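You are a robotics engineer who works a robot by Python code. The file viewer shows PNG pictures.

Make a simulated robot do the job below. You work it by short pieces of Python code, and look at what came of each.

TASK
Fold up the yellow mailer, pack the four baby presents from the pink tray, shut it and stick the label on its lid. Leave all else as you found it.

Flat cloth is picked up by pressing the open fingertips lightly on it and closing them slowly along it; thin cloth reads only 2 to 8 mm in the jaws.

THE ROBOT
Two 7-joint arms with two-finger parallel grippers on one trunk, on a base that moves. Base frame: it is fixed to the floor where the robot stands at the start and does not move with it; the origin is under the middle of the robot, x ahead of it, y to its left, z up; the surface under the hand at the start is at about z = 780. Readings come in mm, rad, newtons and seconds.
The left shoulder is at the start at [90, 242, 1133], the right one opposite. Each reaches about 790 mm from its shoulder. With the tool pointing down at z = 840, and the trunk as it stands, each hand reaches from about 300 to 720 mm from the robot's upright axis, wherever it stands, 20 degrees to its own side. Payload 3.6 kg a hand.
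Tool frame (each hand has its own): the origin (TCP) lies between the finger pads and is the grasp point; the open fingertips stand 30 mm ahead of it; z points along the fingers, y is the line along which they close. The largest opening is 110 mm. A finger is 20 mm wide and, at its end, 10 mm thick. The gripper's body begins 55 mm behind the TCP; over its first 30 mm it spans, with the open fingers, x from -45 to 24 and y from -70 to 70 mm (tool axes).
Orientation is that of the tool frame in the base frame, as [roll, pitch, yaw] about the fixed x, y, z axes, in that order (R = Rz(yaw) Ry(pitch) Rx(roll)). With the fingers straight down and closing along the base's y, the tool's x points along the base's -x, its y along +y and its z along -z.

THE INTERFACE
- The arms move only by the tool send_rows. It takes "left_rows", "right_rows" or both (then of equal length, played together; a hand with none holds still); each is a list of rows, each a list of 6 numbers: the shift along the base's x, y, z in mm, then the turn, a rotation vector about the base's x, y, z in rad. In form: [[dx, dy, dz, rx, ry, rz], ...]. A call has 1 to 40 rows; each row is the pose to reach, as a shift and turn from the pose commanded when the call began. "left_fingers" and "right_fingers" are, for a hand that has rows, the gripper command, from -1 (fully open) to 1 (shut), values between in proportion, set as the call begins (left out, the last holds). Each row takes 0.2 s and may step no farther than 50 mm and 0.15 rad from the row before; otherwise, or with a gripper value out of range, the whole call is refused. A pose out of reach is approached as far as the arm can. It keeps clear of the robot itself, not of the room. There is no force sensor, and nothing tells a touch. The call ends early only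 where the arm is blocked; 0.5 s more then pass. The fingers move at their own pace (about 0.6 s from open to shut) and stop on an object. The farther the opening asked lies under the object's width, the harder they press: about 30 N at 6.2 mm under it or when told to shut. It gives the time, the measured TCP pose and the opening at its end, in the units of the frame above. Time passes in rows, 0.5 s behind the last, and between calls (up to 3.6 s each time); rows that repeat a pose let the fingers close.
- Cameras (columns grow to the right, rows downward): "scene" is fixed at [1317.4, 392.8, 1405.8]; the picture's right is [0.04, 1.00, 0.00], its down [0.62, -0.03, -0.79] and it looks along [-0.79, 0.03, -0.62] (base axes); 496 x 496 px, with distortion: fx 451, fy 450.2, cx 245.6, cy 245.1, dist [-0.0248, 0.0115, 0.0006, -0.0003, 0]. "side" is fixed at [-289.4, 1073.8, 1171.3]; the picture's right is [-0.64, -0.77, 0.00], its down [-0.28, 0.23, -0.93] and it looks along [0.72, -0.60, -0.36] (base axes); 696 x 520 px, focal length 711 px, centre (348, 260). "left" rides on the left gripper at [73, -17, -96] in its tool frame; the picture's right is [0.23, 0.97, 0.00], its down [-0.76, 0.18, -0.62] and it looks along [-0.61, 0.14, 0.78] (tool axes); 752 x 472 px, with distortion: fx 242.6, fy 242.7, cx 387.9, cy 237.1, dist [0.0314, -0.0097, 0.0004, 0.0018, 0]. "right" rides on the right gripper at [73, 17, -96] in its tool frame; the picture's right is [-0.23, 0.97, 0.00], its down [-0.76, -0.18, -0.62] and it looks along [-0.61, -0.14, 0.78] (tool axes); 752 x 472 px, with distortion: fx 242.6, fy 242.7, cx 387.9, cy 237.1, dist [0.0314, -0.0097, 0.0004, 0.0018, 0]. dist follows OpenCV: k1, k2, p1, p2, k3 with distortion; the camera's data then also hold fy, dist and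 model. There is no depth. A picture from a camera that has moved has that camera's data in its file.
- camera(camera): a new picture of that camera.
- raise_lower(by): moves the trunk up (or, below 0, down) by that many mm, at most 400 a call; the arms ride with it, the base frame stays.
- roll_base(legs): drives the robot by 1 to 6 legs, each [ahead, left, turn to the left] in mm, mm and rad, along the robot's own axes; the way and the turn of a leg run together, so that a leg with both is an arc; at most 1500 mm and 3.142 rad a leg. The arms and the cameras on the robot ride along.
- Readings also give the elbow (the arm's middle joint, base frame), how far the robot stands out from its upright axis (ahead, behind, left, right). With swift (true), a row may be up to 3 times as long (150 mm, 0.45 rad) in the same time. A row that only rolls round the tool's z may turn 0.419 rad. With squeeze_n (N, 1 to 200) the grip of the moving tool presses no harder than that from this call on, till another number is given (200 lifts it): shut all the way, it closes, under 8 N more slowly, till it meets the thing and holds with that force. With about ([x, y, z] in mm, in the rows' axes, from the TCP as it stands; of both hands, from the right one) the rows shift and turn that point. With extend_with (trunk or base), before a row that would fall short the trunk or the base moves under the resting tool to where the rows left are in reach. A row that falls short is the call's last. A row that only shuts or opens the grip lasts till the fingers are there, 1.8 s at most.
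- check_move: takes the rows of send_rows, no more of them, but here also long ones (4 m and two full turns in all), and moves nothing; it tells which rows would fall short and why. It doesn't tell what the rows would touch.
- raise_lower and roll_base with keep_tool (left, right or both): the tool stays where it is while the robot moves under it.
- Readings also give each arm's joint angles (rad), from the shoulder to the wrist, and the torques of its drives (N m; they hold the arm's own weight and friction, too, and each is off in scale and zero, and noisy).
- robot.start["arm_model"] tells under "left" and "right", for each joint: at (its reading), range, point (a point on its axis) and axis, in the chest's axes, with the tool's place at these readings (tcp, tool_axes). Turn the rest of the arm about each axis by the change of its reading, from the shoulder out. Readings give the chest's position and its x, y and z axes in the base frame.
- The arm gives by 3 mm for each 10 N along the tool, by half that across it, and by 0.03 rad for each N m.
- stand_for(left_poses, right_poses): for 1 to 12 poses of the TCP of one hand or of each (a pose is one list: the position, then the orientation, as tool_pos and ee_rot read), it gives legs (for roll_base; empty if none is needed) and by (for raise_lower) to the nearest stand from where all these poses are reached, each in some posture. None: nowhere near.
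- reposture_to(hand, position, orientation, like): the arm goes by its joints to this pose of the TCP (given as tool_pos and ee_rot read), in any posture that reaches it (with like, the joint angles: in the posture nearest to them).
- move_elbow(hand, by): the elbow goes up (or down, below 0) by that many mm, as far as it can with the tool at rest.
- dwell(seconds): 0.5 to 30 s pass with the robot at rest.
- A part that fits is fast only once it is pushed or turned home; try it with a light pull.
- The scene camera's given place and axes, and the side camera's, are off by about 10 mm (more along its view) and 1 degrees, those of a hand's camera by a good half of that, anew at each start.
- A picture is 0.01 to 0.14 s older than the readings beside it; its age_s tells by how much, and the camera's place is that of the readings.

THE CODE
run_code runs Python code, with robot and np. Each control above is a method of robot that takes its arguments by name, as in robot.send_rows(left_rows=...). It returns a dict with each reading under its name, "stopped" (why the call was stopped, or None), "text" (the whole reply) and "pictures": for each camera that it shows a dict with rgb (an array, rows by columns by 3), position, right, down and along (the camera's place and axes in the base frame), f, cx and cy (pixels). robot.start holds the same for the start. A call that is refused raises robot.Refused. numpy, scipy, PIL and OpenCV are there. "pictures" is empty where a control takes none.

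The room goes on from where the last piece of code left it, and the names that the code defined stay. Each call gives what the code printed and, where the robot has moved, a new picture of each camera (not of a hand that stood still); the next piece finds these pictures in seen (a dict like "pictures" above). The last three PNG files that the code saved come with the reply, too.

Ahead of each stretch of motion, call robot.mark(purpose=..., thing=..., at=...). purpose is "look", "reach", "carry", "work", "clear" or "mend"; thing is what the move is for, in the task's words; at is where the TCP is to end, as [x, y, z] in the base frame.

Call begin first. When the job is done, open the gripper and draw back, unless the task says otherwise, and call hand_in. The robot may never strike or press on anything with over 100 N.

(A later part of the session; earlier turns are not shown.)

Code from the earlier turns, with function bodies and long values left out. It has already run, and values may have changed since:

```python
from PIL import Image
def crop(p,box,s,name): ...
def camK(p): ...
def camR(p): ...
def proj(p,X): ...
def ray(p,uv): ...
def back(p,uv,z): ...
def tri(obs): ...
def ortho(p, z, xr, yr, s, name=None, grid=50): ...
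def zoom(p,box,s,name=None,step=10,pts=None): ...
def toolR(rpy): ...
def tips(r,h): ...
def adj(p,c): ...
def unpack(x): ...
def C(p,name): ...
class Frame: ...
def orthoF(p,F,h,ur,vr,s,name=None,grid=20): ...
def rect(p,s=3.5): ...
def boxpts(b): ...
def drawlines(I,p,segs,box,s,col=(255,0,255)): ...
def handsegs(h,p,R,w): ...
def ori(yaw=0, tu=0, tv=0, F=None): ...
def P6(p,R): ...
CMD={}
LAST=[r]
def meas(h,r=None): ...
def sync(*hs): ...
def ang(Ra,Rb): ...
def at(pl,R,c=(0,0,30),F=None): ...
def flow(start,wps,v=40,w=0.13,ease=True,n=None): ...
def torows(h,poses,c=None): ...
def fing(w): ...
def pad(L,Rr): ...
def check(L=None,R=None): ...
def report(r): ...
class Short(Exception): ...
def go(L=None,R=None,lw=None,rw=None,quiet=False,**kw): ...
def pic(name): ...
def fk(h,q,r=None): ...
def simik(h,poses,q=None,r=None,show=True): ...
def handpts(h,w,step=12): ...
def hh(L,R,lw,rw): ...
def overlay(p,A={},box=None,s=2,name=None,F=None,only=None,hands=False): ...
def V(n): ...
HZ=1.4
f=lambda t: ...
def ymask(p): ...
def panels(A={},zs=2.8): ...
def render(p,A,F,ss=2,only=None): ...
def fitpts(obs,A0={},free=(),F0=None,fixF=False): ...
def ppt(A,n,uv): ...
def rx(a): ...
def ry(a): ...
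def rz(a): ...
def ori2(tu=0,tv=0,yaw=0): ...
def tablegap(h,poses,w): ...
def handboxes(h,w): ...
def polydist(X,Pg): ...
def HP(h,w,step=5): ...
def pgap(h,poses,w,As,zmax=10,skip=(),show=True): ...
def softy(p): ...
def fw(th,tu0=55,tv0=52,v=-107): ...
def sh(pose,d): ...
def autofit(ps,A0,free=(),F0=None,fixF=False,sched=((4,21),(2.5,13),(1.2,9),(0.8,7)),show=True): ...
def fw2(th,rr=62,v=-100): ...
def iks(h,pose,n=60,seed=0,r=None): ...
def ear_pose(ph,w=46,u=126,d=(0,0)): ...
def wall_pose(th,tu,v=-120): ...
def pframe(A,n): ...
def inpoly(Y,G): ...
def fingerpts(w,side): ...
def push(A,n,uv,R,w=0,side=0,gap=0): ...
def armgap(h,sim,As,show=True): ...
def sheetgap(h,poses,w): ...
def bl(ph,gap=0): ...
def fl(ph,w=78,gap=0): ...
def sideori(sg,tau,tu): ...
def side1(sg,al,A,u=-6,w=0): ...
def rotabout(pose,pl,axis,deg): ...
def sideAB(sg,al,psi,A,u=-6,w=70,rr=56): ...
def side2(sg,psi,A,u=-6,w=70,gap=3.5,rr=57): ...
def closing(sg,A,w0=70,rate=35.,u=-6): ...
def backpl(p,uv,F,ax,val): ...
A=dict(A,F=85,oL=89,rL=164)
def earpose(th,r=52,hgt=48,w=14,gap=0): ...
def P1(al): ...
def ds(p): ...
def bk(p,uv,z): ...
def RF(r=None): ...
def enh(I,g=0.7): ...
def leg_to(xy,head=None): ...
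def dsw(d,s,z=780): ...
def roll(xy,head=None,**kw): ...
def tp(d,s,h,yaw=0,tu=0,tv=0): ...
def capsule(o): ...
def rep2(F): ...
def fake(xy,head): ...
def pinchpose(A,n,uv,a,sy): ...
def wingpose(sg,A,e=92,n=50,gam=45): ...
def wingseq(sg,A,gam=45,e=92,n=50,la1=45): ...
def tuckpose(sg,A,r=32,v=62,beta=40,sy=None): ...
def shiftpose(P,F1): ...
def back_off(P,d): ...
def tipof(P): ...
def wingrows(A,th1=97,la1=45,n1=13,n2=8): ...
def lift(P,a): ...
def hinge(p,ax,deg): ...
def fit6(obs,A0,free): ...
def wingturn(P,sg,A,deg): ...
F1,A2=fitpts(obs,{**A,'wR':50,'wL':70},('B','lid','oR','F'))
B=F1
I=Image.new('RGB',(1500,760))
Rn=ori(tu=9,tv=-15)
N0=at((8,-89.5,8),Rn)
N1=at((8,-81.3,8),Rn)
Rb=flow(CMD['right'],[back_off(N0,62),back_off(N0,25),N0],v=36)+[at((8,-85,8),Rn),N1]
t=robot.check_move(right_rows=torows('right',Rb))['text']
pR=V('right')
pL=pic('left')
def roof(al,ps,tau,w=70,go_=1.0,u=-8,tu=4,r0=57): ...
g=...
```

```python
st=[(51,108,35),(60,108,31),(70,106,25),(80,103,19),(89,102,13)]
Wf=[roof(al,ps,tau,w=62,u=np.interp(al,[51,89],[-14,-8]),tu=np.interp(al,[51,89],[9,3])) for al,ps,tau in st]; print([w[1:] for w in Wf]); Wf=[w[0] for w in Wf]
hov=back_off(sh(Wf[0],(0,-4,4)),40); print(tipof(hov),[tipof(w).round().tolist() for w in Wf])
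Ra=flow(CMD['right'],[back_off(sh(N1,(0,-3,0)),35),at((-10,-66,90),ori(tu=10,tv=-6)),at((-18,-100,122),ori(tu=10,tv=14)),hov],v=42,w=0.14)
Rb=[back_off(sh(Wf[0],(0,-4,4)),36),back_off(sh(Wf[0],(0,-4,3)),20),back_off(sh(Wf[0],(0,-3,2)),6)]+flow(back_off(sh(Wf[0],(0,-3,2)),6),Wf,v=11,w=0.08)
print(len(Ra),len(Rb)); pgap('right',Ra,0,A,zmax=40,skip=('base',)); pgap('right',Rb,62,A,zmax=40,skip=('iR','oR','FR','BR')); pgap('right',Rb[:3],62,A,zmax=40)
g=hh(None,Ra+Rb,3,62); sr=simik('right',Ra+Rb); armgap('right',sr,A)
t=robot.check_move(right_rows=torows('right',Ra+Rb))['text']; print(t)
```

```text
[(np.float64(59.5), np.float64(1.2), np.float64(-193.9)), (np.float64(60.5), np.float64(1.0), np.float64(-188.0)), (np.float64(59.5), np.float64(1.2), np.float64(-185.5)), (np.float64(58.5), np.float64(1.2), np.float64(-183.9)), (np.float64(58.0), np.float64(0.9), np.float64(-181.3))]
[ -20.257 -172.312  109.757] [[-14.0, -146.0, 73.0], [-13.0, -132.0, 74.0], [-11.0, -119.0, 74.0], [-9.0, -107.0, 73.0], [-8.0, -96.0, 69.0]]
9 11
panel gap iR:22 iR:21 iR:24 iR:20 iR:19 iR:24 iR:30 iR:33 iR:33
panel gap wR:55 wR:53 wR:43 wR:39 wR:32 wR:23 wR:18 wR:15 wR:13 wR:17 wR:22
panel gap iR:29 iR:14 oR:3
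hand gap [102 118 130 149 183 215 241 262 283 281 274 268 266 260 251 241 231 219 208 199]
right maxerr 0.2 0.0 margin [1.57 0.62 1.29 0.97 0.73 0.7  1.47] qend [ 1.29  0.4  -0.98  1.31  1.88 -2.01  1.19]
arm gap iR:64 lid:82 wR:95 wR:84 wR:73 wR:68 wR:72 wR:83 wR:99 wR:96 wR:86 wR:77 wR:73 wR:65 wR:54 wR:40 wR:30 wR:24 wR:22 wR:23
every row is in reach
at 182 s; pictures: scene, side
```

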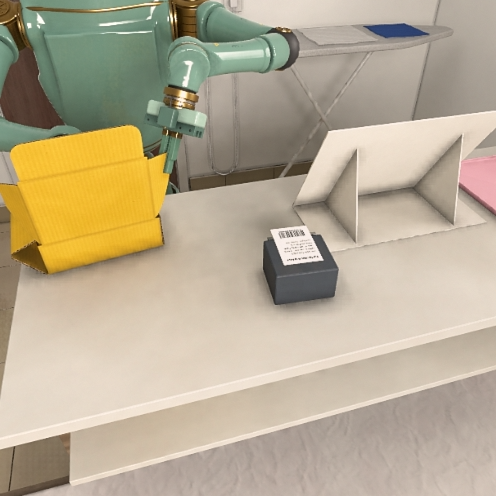

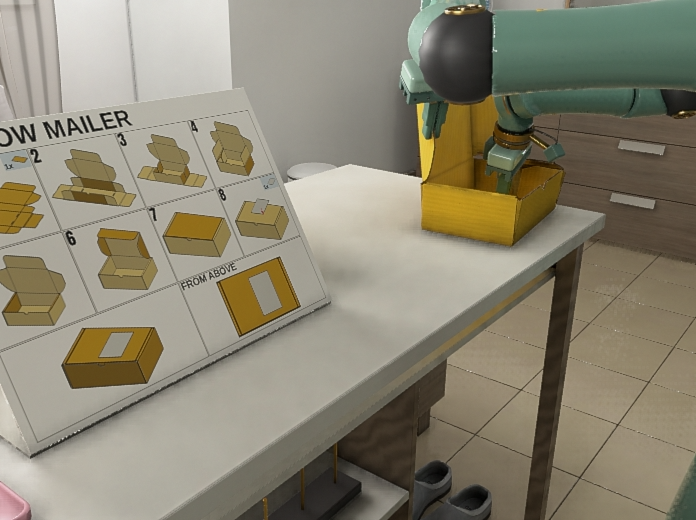

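```python
robot.mark(purpose='mend',thing="right side wall of the yellow mailer: bring it upright again",at=Rb[-1][0].round().tolist())
go(R=Ra,quiet=True); go(R=Rb,rw=62)
pR=pic('right'); pS=pic('scene'); pL=pic('left')
A.update(oR=89,rR=102,FR=90,BR=90)
overlay(pR,A,(200,0,752,300),2.5,'a.png'); overlay(pS,A,(0,110,180,290),5,'b.png'); overlay(pL,A,(80,0,440,300),3.3,'c.png')
```

```text
left tip [ 57.9 148.6 170.5] err [-0.3  2.1  2.5] [-0.005 -0.005  0.004] w 2.2 elbow [192.0, 526.6, 1106.8] q [1.641, 0.717, -1.379, 1.737, 1.751, -1.424, 0.901] tq [15.21, -0.39, 7.91, 0.94, 0.19, 0.54, -0.04]
right tip [ -9.7 -95.9  68.3] err [-1.7  0.5 -0.4] [-0.005 -0.001 -0.002] w 61.8 elbow [300.4, -236.4, 1013.8] q [1.279, 0.408, -0.972, 1.333, 1.874, -2.025, 1.213] tq [15.86, 0.58, 6.56, 3.44, 0.25, 0.2, 0.06]
t 186.6 stopped None chest [-29.7, 70.7, 1138.5]
at 187 s; pictures: scene, right, side, a.png, b.png, c.png
```

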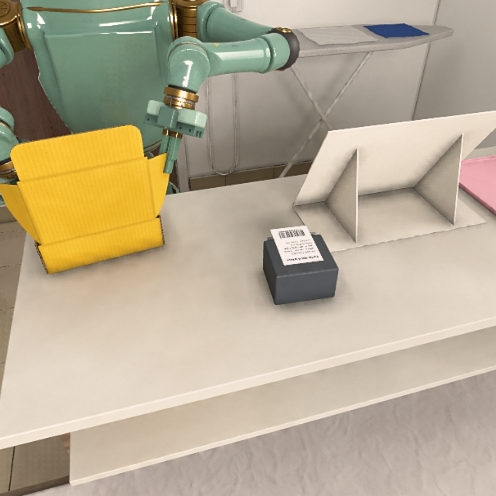

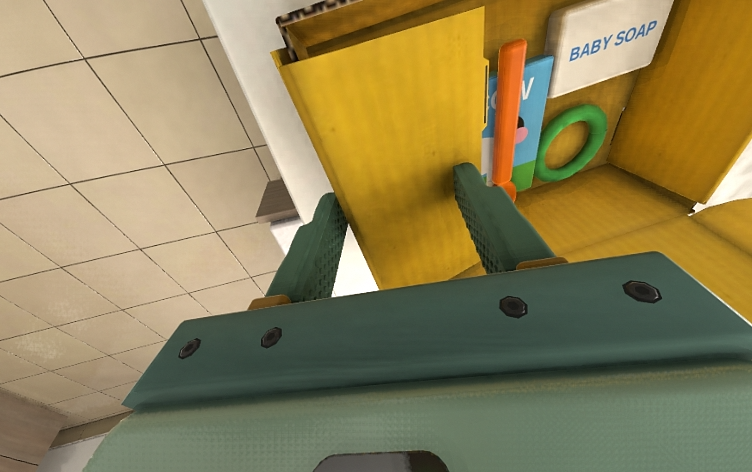

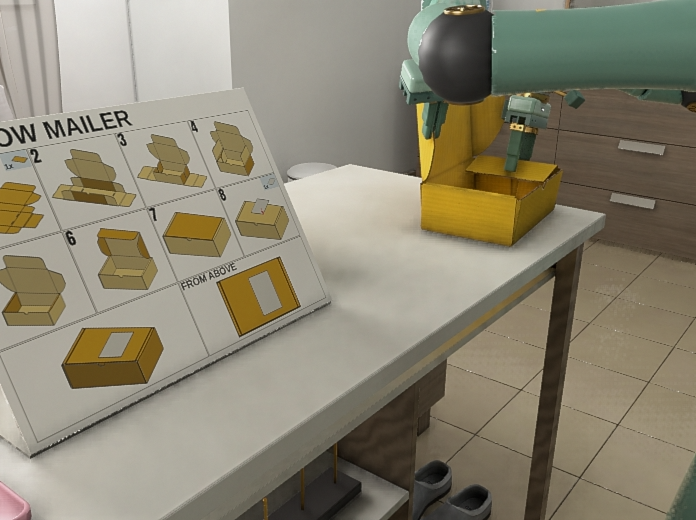

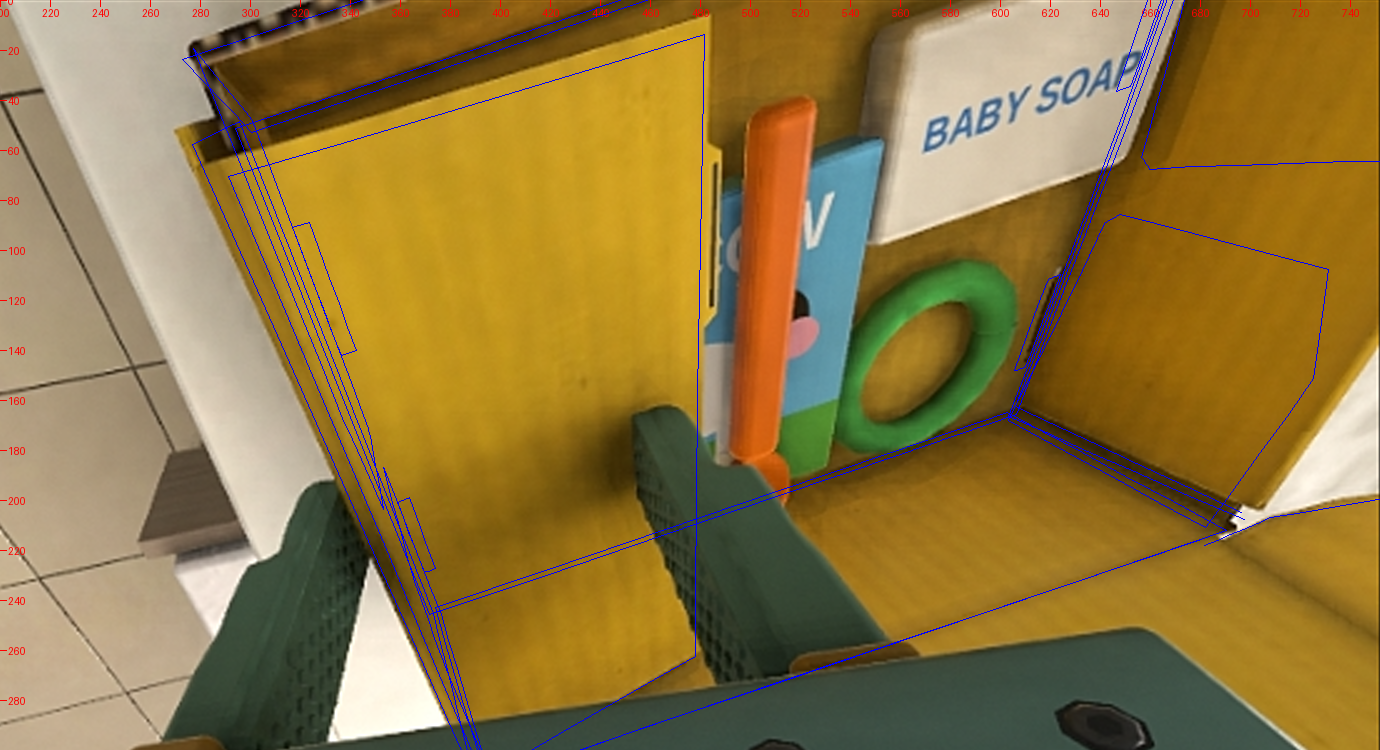

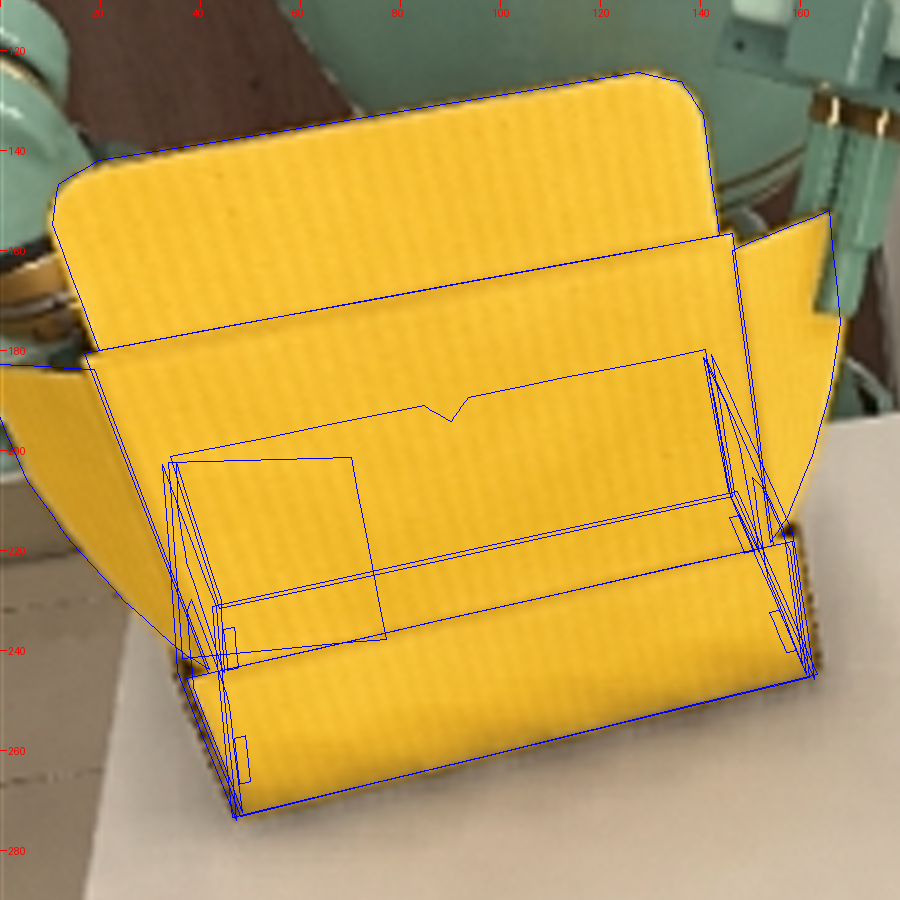

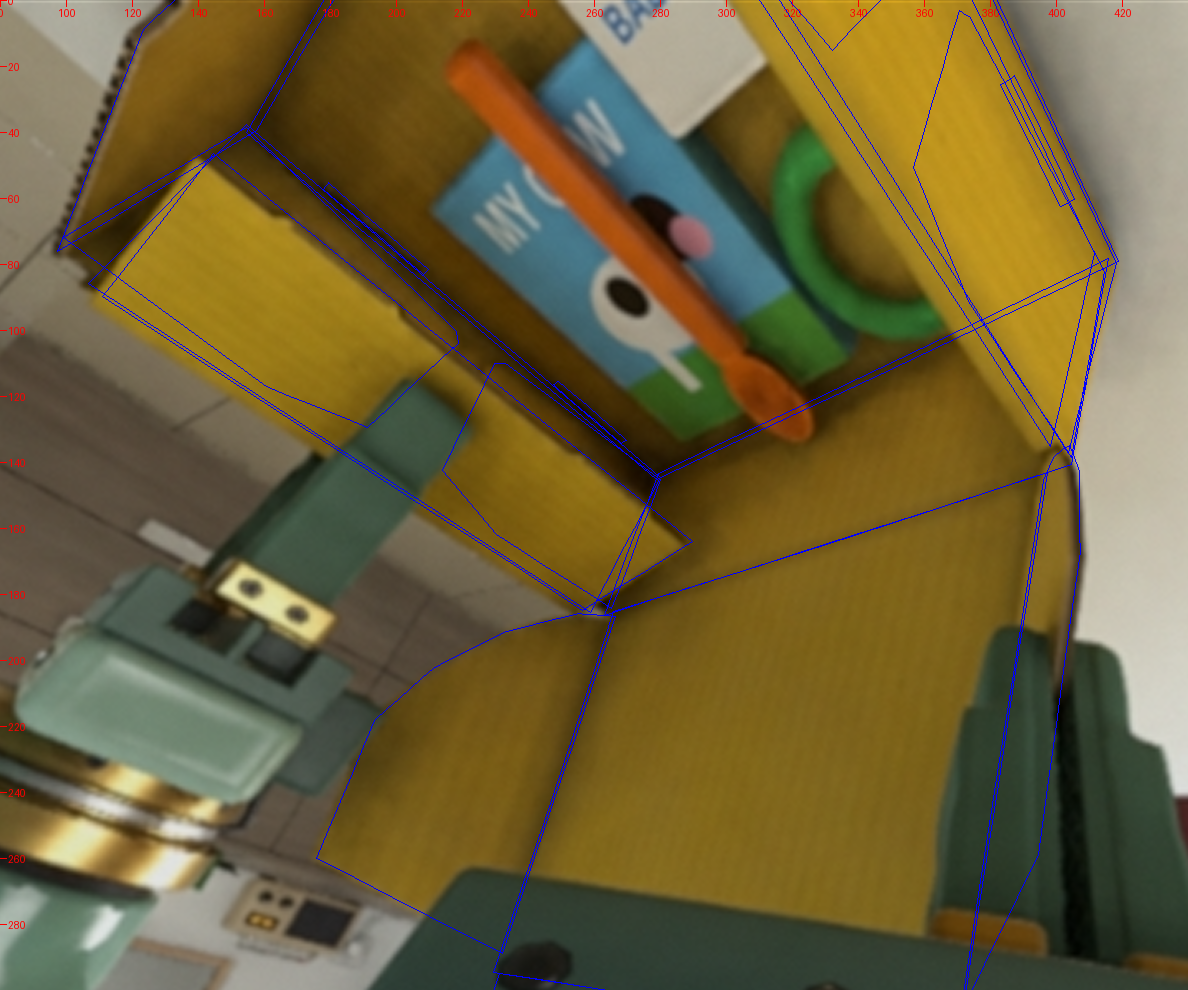

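```python
E=at((18,-112.5,11),ori(tu=22))
S1=flow(CMD['right'],[at((-2,-100.5,52),ori(tv=6,tu=9))],n=3); S2=flow(S1[-1],[at((8,-107.5,33),ori(tu=16))],n=3); S3=flow(S2[-1],[E],n=3)
pgap('right',S1+S2+S3,40,A,zmax=40,skip=('iR','oR','FR','BR','base'))
t=robot.check_move(right_rows=torows('right',S1+S2+S3))['text']; print(t)
if 'every row' in t:
    robot.mark(purpose='mend',thing='right inner wall of the yellow mailer: fold it down again',at=E[0].round().tolist())
    go(R=S1,rw=56,quiet=True); go(R=S2,rw=46,quiet=True); go(R=S3,rw=35)
    pL=pic('left'); enh(zoom(pL,(90,20,330,220),5)).save('a.png')
```

```text
panel gap wR:25 wR:28 wR:30 wR:30 wR:31 wR:31 wR:30 F:23 F:14
every row is in reach
left tip [ 57.3 148.3 170.5] err [-0.8  1.8  2.5] [-0.005 -0.003  0.001] w 2.2 elbow [192.0, 526.6, 1106.8] q [1.641, 0.717, -1.377, 1.735, 1.754, -1.424, 0.895] tq [15.28, 0.45, 8.13, 0.42, -0.07, 0.39, -0.05]
right tip [  19.3 -111.5   11.8] err [1.4 1.1 0.8] [-0.005  0.003  0.002] w 35.0 elbow [273.6, -250.2, 971.7] q [1.122, 0.436, -1.035, 1.494, 1.26, -1.695, 1.147] tq [12.17, 1.32, 5.28, 3.09, -0.16, -0.06, 0.16]
t 190.3 stopped None chest [-30.2, 70.5, 1138.7]
at 190 s; pictures: scene, right, side, a.png
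```

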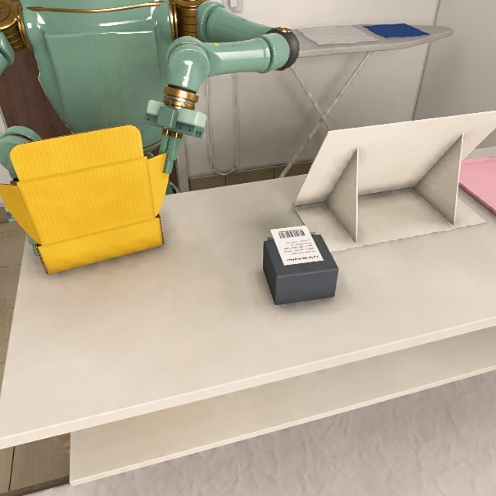

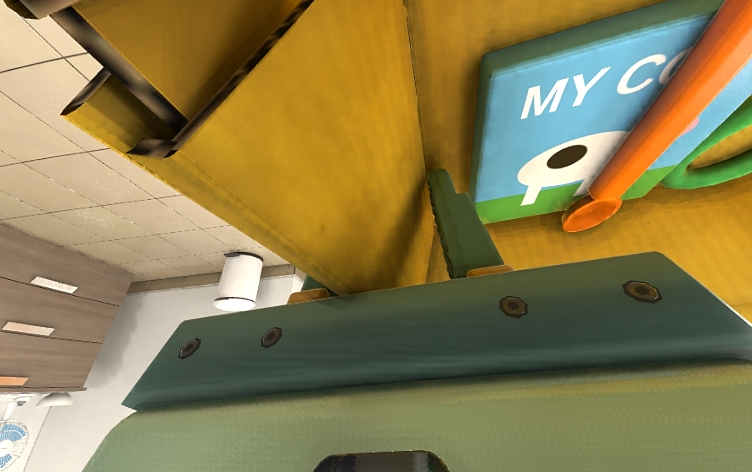

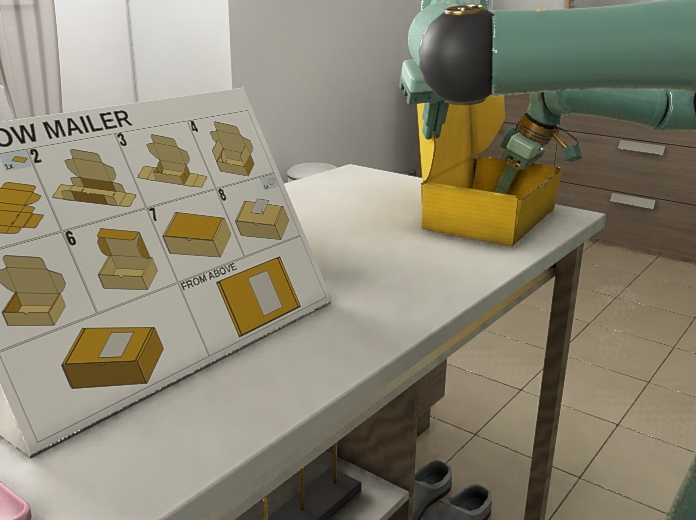

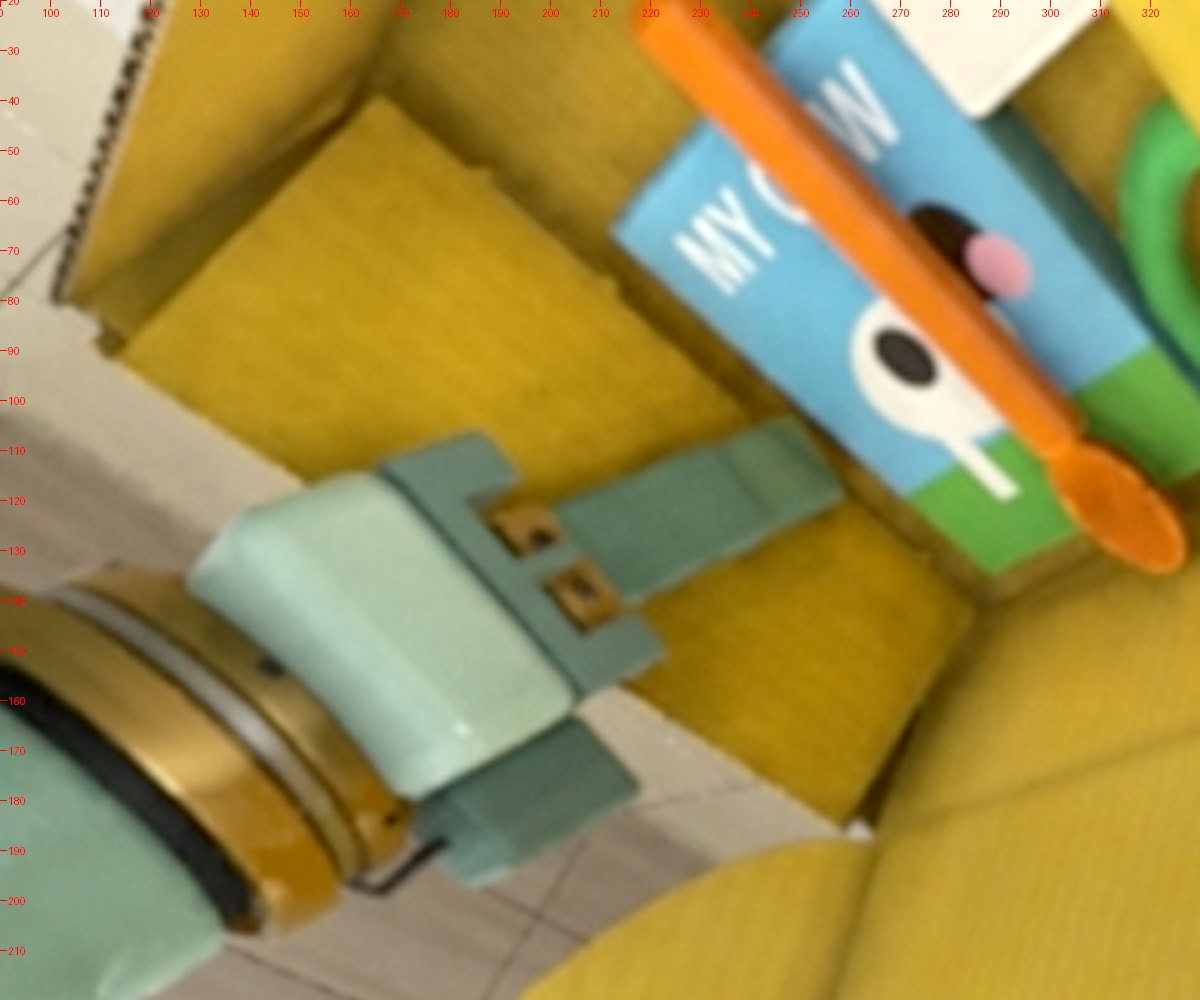

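```python
E=at((18,-121.2,9),ori(tu=22))
robot.mark(purpose='mend',thing='right inner wall of the yellow mailer: press it out against the ears, and its top down',at=E[0].round().tolist())
r=go(R=flow(CMD['right'],[E],n=2),rw=0,squeeze_n=20)
pR1=pic('right'); pL1=pic('left')
if r['right_width']<11:
    t=tipof(meas('right'))
    go(R=flow(CMD['right'],[at((18,t[1],t[2]-5.5),ori(tu=22))],n=2))
pR2=pic('right'); pL2=pic('left')
I=Image.new('RGB',(1500,1000)); I.paste(enh(zoom(pR1,(150,0,400,200),3)),(0,0)); I.paste(enh(zoom(pR2,(150,0,400,200),3)),(750,0))
I.paste(enh(zoom(pL1,(140,25,290,105),5)),(0,600)); I.paste(enh(zoom(pL2,(140,25,290,105),5)),(750,600)); I.save('a.png')
```

```text
left tip [ 57.3 147.9 170.2] err [-0.7  1.4  2.2] [-0.006 -0.001  0.002] w 2.2 elbow [192.0, 526.6, 1106.8] q [1.639, 0.717, -1.377, 1.733, 1.754, -1.422, 0.895] tq [17.11, 0.48, 8.24, 0.42, -0.05, 0.26, -0.05]
right tip [  18.2 -120.5   12.5] err [0.2 0.5 3.5] [0.006 0.002 0.001] w 9.5 elbow [270.2, -252.6, 971.8] q [1.115, 0.457, -1.021, 1.492, 1.267, -1.674, 1.115] tq [10.54, 1.36, 3.66, 2.39, 0.02, -0.3, 0.24]
t 191.7 stopped None chest [-30.4, 69.5, 1138.6]
left tip [ 56.7 148.7 170.5] err [-1.4  2.2  2.5] [-0.005 -0.005  0.002] w 2.2 elbow [188.1, 523.1, 1109.3] q [1.639, 0.716, -1.377, 1.733, 1.752, -1.422, 0.895] tq [16.03, 0.62, 8.45, 0.62, -0.11, 0.4, -0.02]
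right tip [  18.2 -120.5   12.4] err [ 0.2 -0.2  5.4] [0.003 0.002 0.007] w 8.9 elbow [270.2, -252.6, 971.8] q [1.115, 0.456, -1.021, 1.489, 1.267, -1.674, 1.11] tq [9.25, -0.84, 2.99, 1.18, 0.1, 0.39, 0.23]
t 192.3 stopped None chest [-29.2, 69.0, 1138.8]
at 192 s; pictures: scene, right, side, a.png
```

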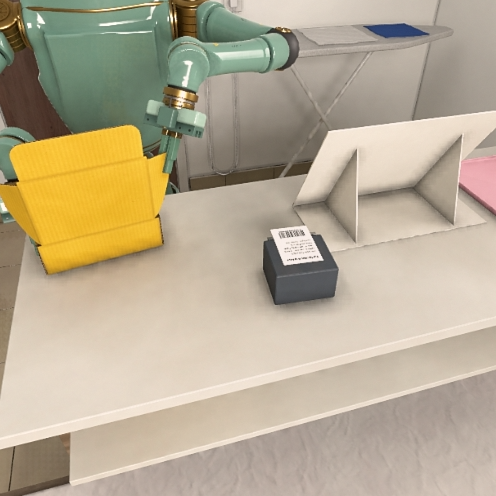

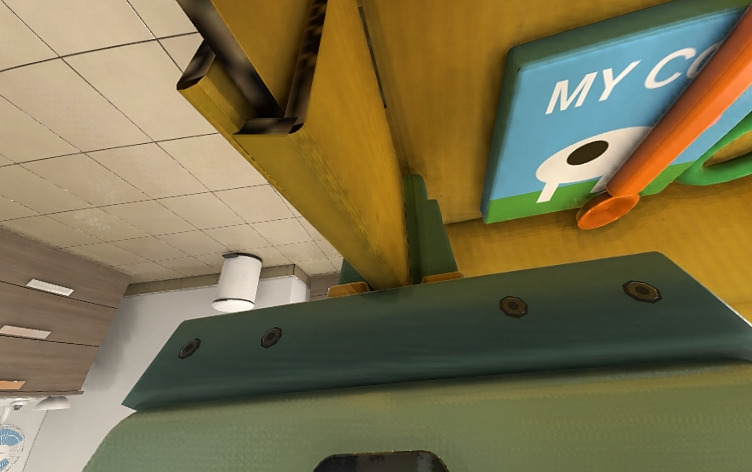

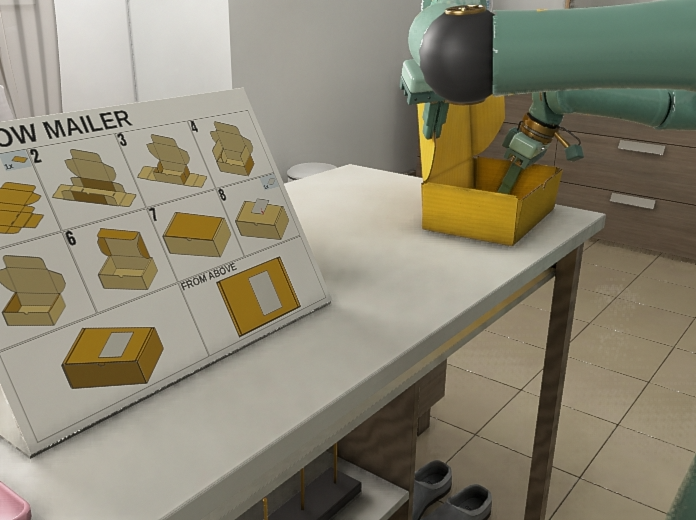

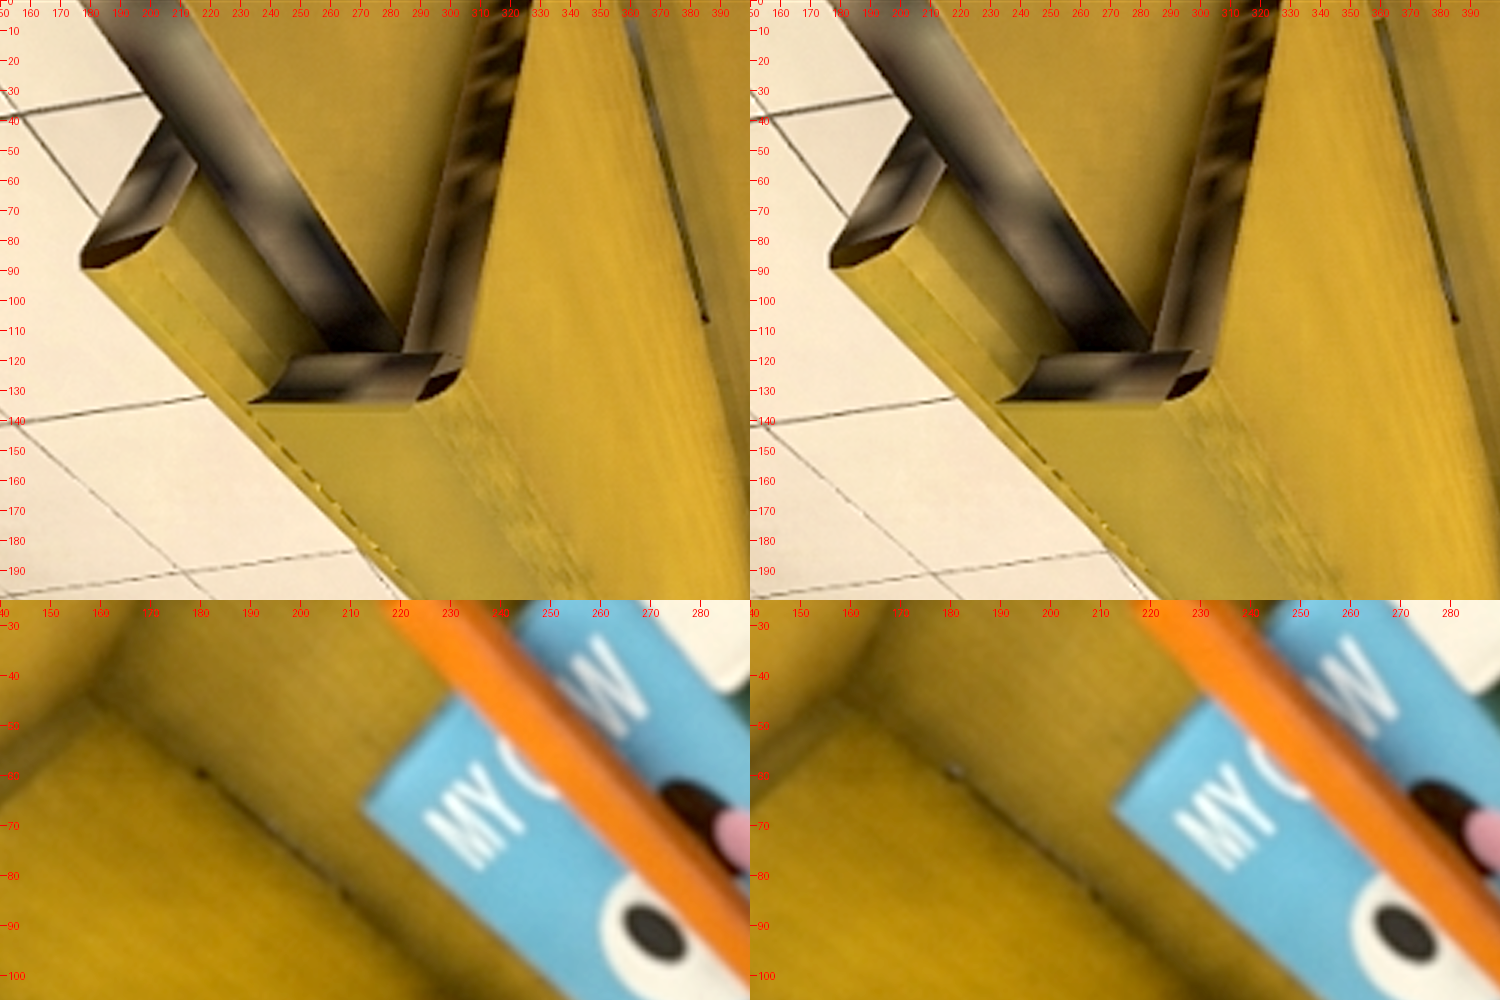

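```python
def sect(p,pts,u): return [np.ravel(backpl(p,q,B,0,u)).round(1).tolist() for q in pts]
print('strip top',sect(pR2,[(232,134),(288,133.5)],-76)); print('strip under',sect(pR2,[(247,117.5),(297,117)],-76))
print('inner face',sect(pR2,[(304,120),(326,0)],-75.5)); print('outer top',sect(pR2,[(177,88),(204,75),(204,39)],-80))
print('slot',[B.l(bk(pR2,q,782.8)).round(1).tolist() for q in[(385.5,106),(383,106),(361,10),(358,10)]])
```

```text
strip top [[-76.0, -125.6, 79.1], [-76.0, -119.9, 81.0]]
strip under [[-76.0, -124.5, 77.2], [-76.0, -119.3, 79.1]]
inner face [[-75.5, -119.0, 79.0], [-75.5, -117.9, 53.7]]
outer top [[-80.0, -127.0, 78.3], [-80.0, -124.9, 77.5], [-80.0, -127.3, 70.2]]
slot [[-26.9, -116.2, 2.8], [-27.1, -117.2, 2.8], [-57.6, -116.8, 2.8], [-57.8, -117.7, 2.8]]
at 192 s; pictures: none, as the robot has not moved
```

```python
P=sh(CMD['right'],(0,0,-1))
go(R=[P,P],rw=13)
pR3=pic('right'); pL3=pic('left')
I=Image.new('RGB',(1500,1000)); I.paste(enh(zoom(pR2,(150,0,400,200),3)),(0,0)); I.paste(enh(zoom(pR3,(150,0,400,200),3)),(750,0))
I.paste(enh(zoom(pL2,(140,25,290,105),5)),(0,600)); I.paste(enh(zoom(pL3,(140,25,290,105),5)),(750,600)); I.save('a.png')
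```

```text
left tip [ 56.6 149.  170.4] err [-1.4  2.5  2.4] [-0.006 -0.001  0.002] w 2.2 elbow [189.5, 522.6, 1109.5] q [1.639, 0.717, -1.377, 1.733, 1.756, -1.422, 0.894] tq [16.62, -0.19, 8.15, -0.05, -0.27, 0.2, 0.02]
right tip [  18.3 -121.1   11.5] err [ 0.4 -0.7  5.6] [0.003 0.004 0.003] w 12.9 elbow [271.5, -253.3, 970.7] q [1.114, 0.456, -1.023, 1.489, 1.264, -1.674, 1.115] tq [10.15, -0.5, 3.44, 2.03, -0.12, 0.29, 0.14]
t 193.0 stopped None chest [-28.9, 69.1, 1138.6]
at 193 s; pictures: scene, right, side, a.png
```

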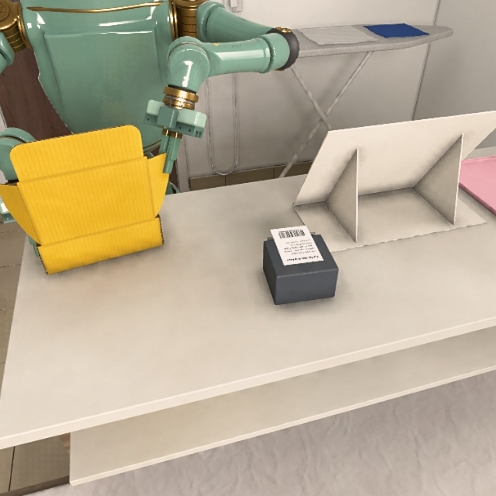

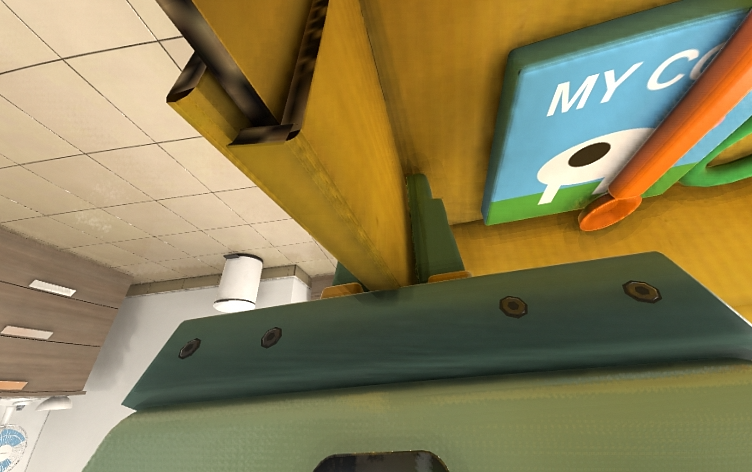

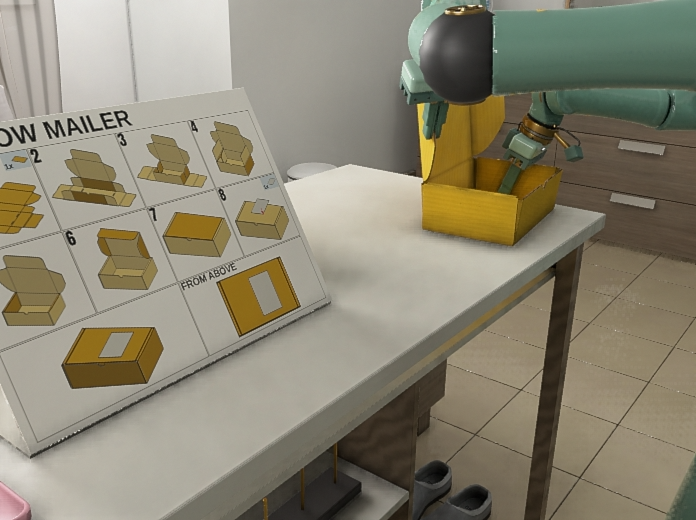

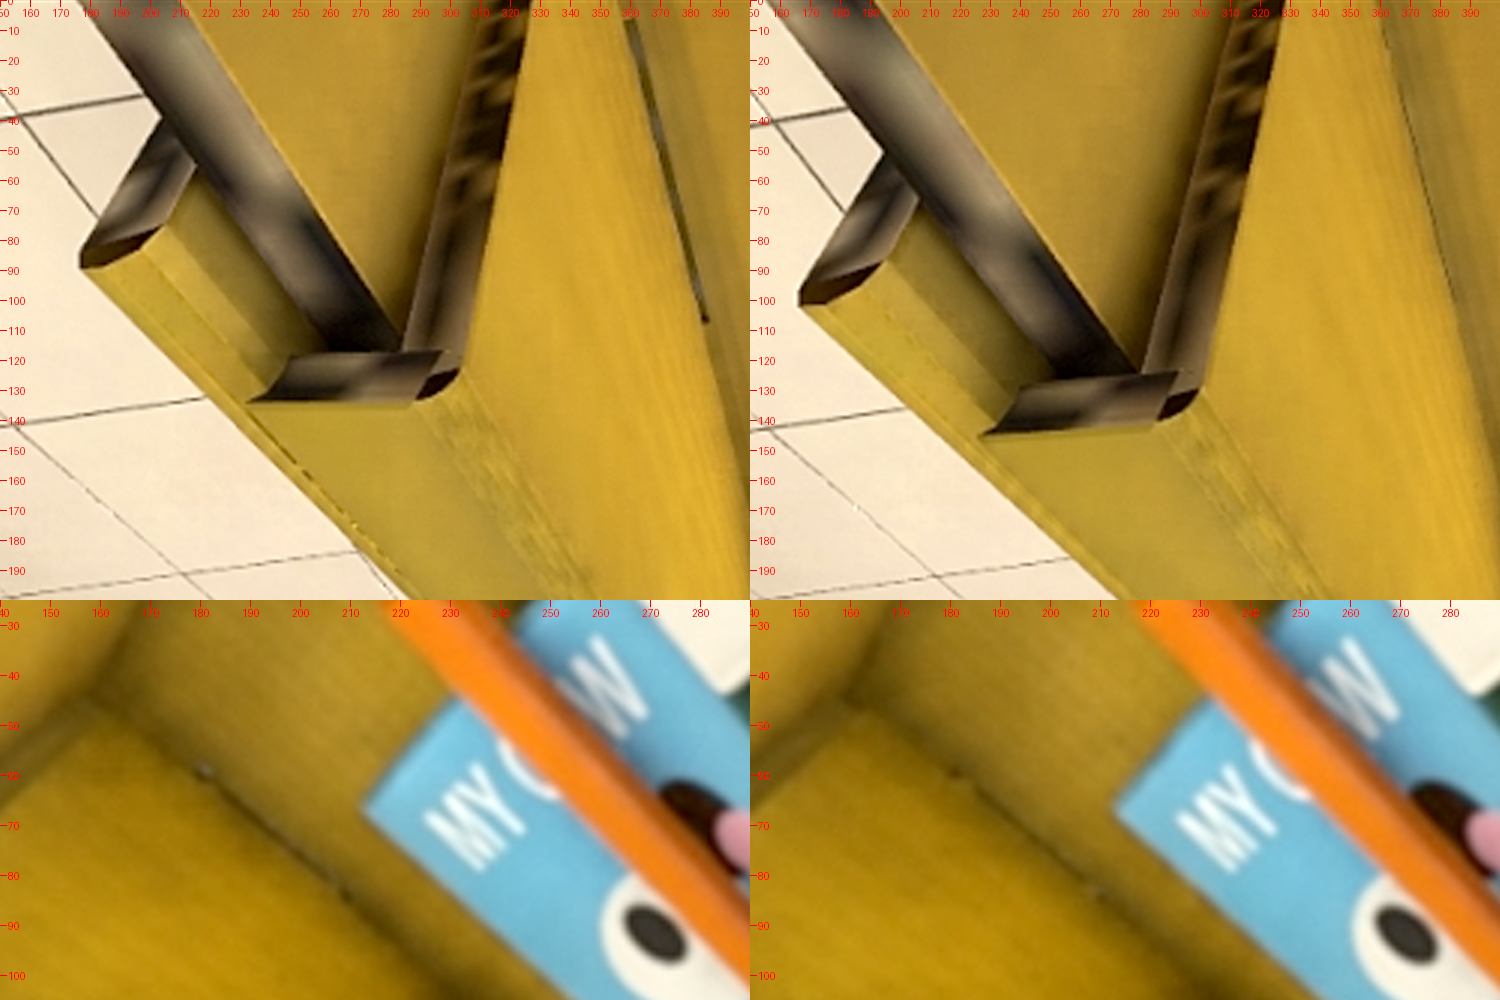

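```python
P=sh(CMD['right'],(0,0,-4.5))
go(R=flow(CMD['right'],[P],n=2))
pR4=pic('right')
I=Image.new('RGB',(1500,600)); I.paste(enh(zoom(pR3,(150,0,400,200),3)),(0,0)); I.paste(enh(zoom(pR4,(150,0,400,200),3)),(750,0)); I.save('a.png')
print([l for l in LAST[0]['text'].split('\n') if 'click' in l.lower()],[k for k in LAST[0] if k not in('text','pictures')][-8:])
```

```text
left tip [ 56.3 149.  170.6] err [-1.7  2.5  2.6] [-0.005 -0.003  0.001] w 2.2 elbow [189.5, 522.6, 1109.5] q [1.639, 0.716, -1.377, 1.733, 1.756, -1.422, 0.894] tq [15.95, 0.71, 8.41, 0.01, -0.36, 0.29, -0.03]
right tip [  18.1 -119.9    8.9] err [0.2 0.4 7.5] [0.006 0.006 0.003] w 12.9 elbow [271.8, -252.5, 969.9] q [1.112, 0.454, -1.023, 1.484, 1.264, -1.67, 1.114] tq [6.16, 0.83, 0.95, 0.48, 0.37, -0.37, 0.09]
t 193.7 stopped None chest [-29.3, 69.2, 1138.8]
[] ['right_joint torques', 'right_elbow', "right joints allow a turn about the tool's z of", 'trunk travel left (down, up)', 'robot x, y, heading', 'stands out', 'chest position', 'chest axes']
at 194 s; pictures: scene, side, a.png
```

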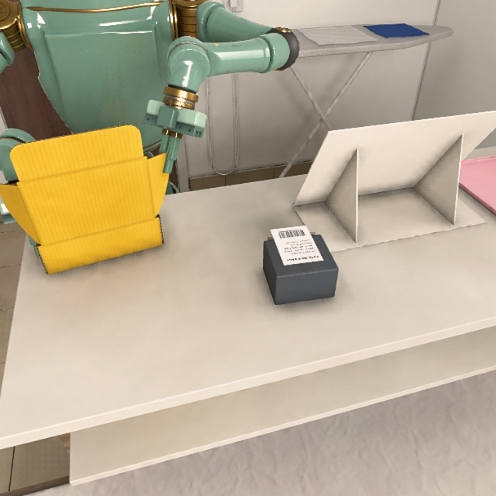

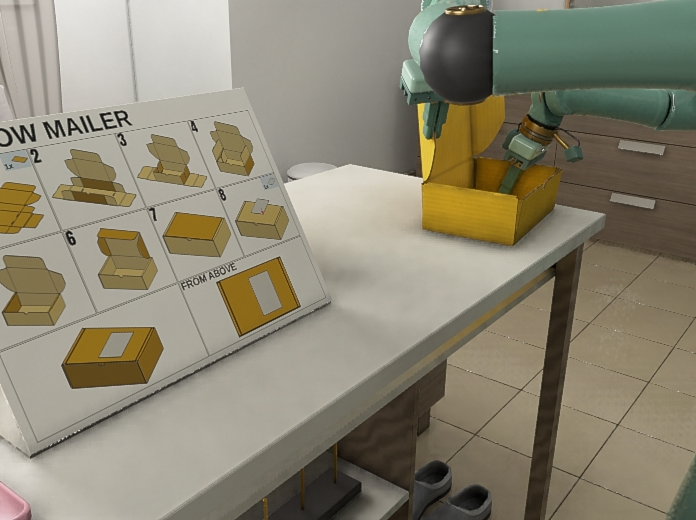

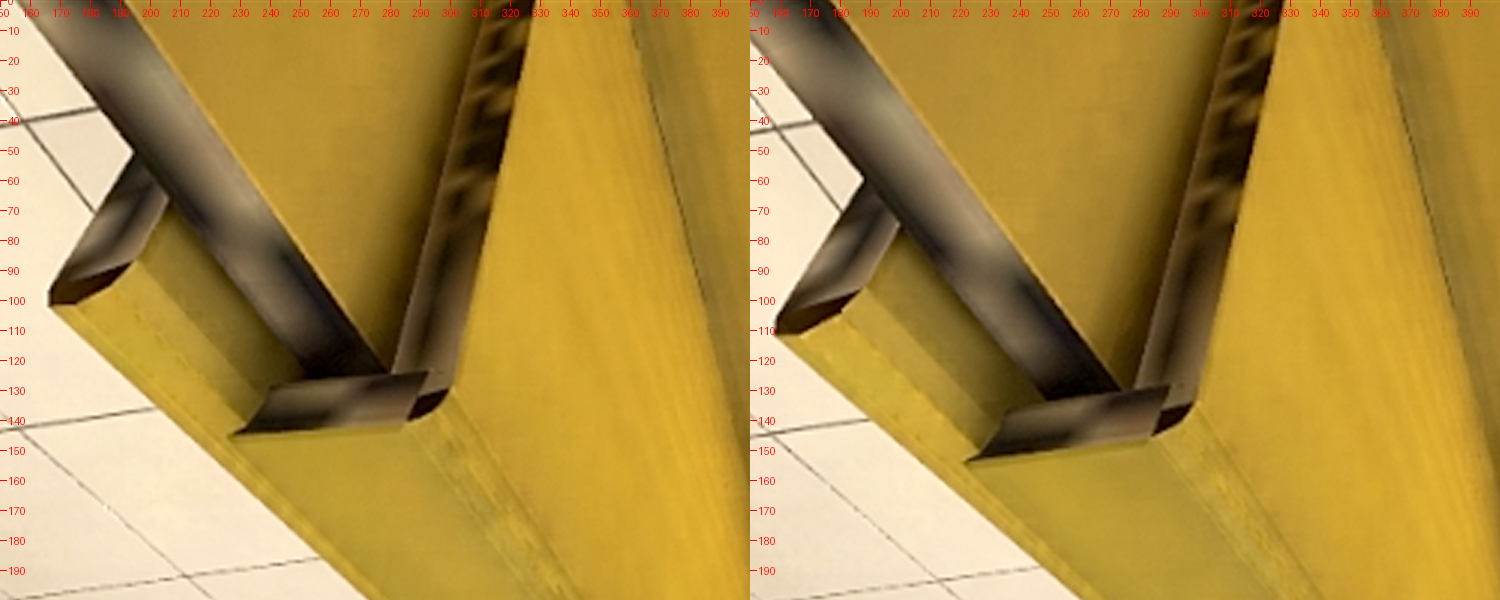

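```python
lipc=(24,3,-55)
m=meas('right'); lp=B.l(m[0]+m[1]@np.array(lipc)); print('lip',lp.round(1))
P=at((lp[0],lp[1],lp[2]-13),ori(tu=26,tv=-7),c=lipc); Pact=at(lp,ori(tu=26,tv=-7),c=lipc)
X=B.l(fingerpts(28,1)@Pact[1].T+Pact[0]); print('inner finger min v',X[:,1].min().round(1),'min h',X[:,2].min().round(1))
X=B.l(fingerpts(28,-1)@Pact[1].T+Pact[0]); print('outer finger max v',X[X[:,2]<83,1].max().round(1))
gp=pgap('right',[Pact],28,A,zmax=40,skip=('iR','oR','FR','BR','base'))
if gp[0][1]>6:
    go(R=flow(CMD['right'],[P],n=4),rw=28)
    pR5=pic('right'); pL5=pic('left')
    m=meas('right'); print('lip',B.l(m[0]+m[1]@np.array(lipc)).round(1))
    I=Image.new('RGB',(1500,1000)); I.paste(enh(zoom(pR5,(50,0,420,300),2)),(0,0)); I.paste(enh(zoom(pL5,(140,25,290,105),5)),(750,0)); I.save('a.png')
```

```text
lip [ -35.6 -117.5   79.1]
inner finger min v -115.1 min h 7.4
outer finger max v -134.1
panel gap F:5
at 194 s; pictures: none, as the robot has not moved
```

```python
P=at((lp[0]+1,lp[1],lp[2]-13),ori(tu=24.3,tv=-7),c=lipc); Pact=at(lp,ori(tu=24.3,tv=-7),c=lipc)
X=B.l(fingerpts(28,1)@Pact[1].T+Pact[0]); print('inner finger min v',X[:,1].min().round(1),'min h',X[:,2].min().round(1))
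gp=pgap('right',[Pact],28,A,zmax=40,skip=('iR','oR','FR','BR','base'))
if gp[0][1]>=6:
    go(R=flow(CMD['right'],[P],n=4),rw=28)
    pR5=pic('right'); pL5=pic('left')
    m=meas('right'); print('lip',B.l(m[0]+m[1]@np.array(lipc)).round(1))
    I=Image.new('RGB',(1500,600)); I.paste(enh(zoom(pR5,(50,0,420,300),2)),(0,0)); I.paste(enh(zoom(pL5,(140,25,290,105),5)),(750,0)); I.save('a.png')
```

```text
inner finger min v -115.3 min h 6.0
panel gap F:7
left tip [ 56.3 148.2 170.5] err [-1.8  1.7  2.5] [-0.005 -0.003  0.001] w 2.2 elbow [188.5, 523.4, 1110.7] q [1.639, 0.716, -1.377, 1.733, 1.754, -1.424, 0.895] tq [16.47, 0.36, 8.58, 0.55, -0.28, 0.35, 0.02]
right tip [  20.2 -128.    11.4] err [-1.6  0.4 12.3] [0.01  0.018 0.005] w 27.8 elbow [274.0, -245.5, 969.1] q [1.122, 0.438, -1.063, 1.496, 1.178, -1.723, 1.15] tq [4.32, -0.04, -0.2, -0.24, 0.36, 0.23, 0.17]
t 194.9 stopped None chest [-31.5, 69.3, 1137.8]
lip [ -35.5 -117.7   79.3]
at 195 s; pictures: scene, right, side, a.png
```

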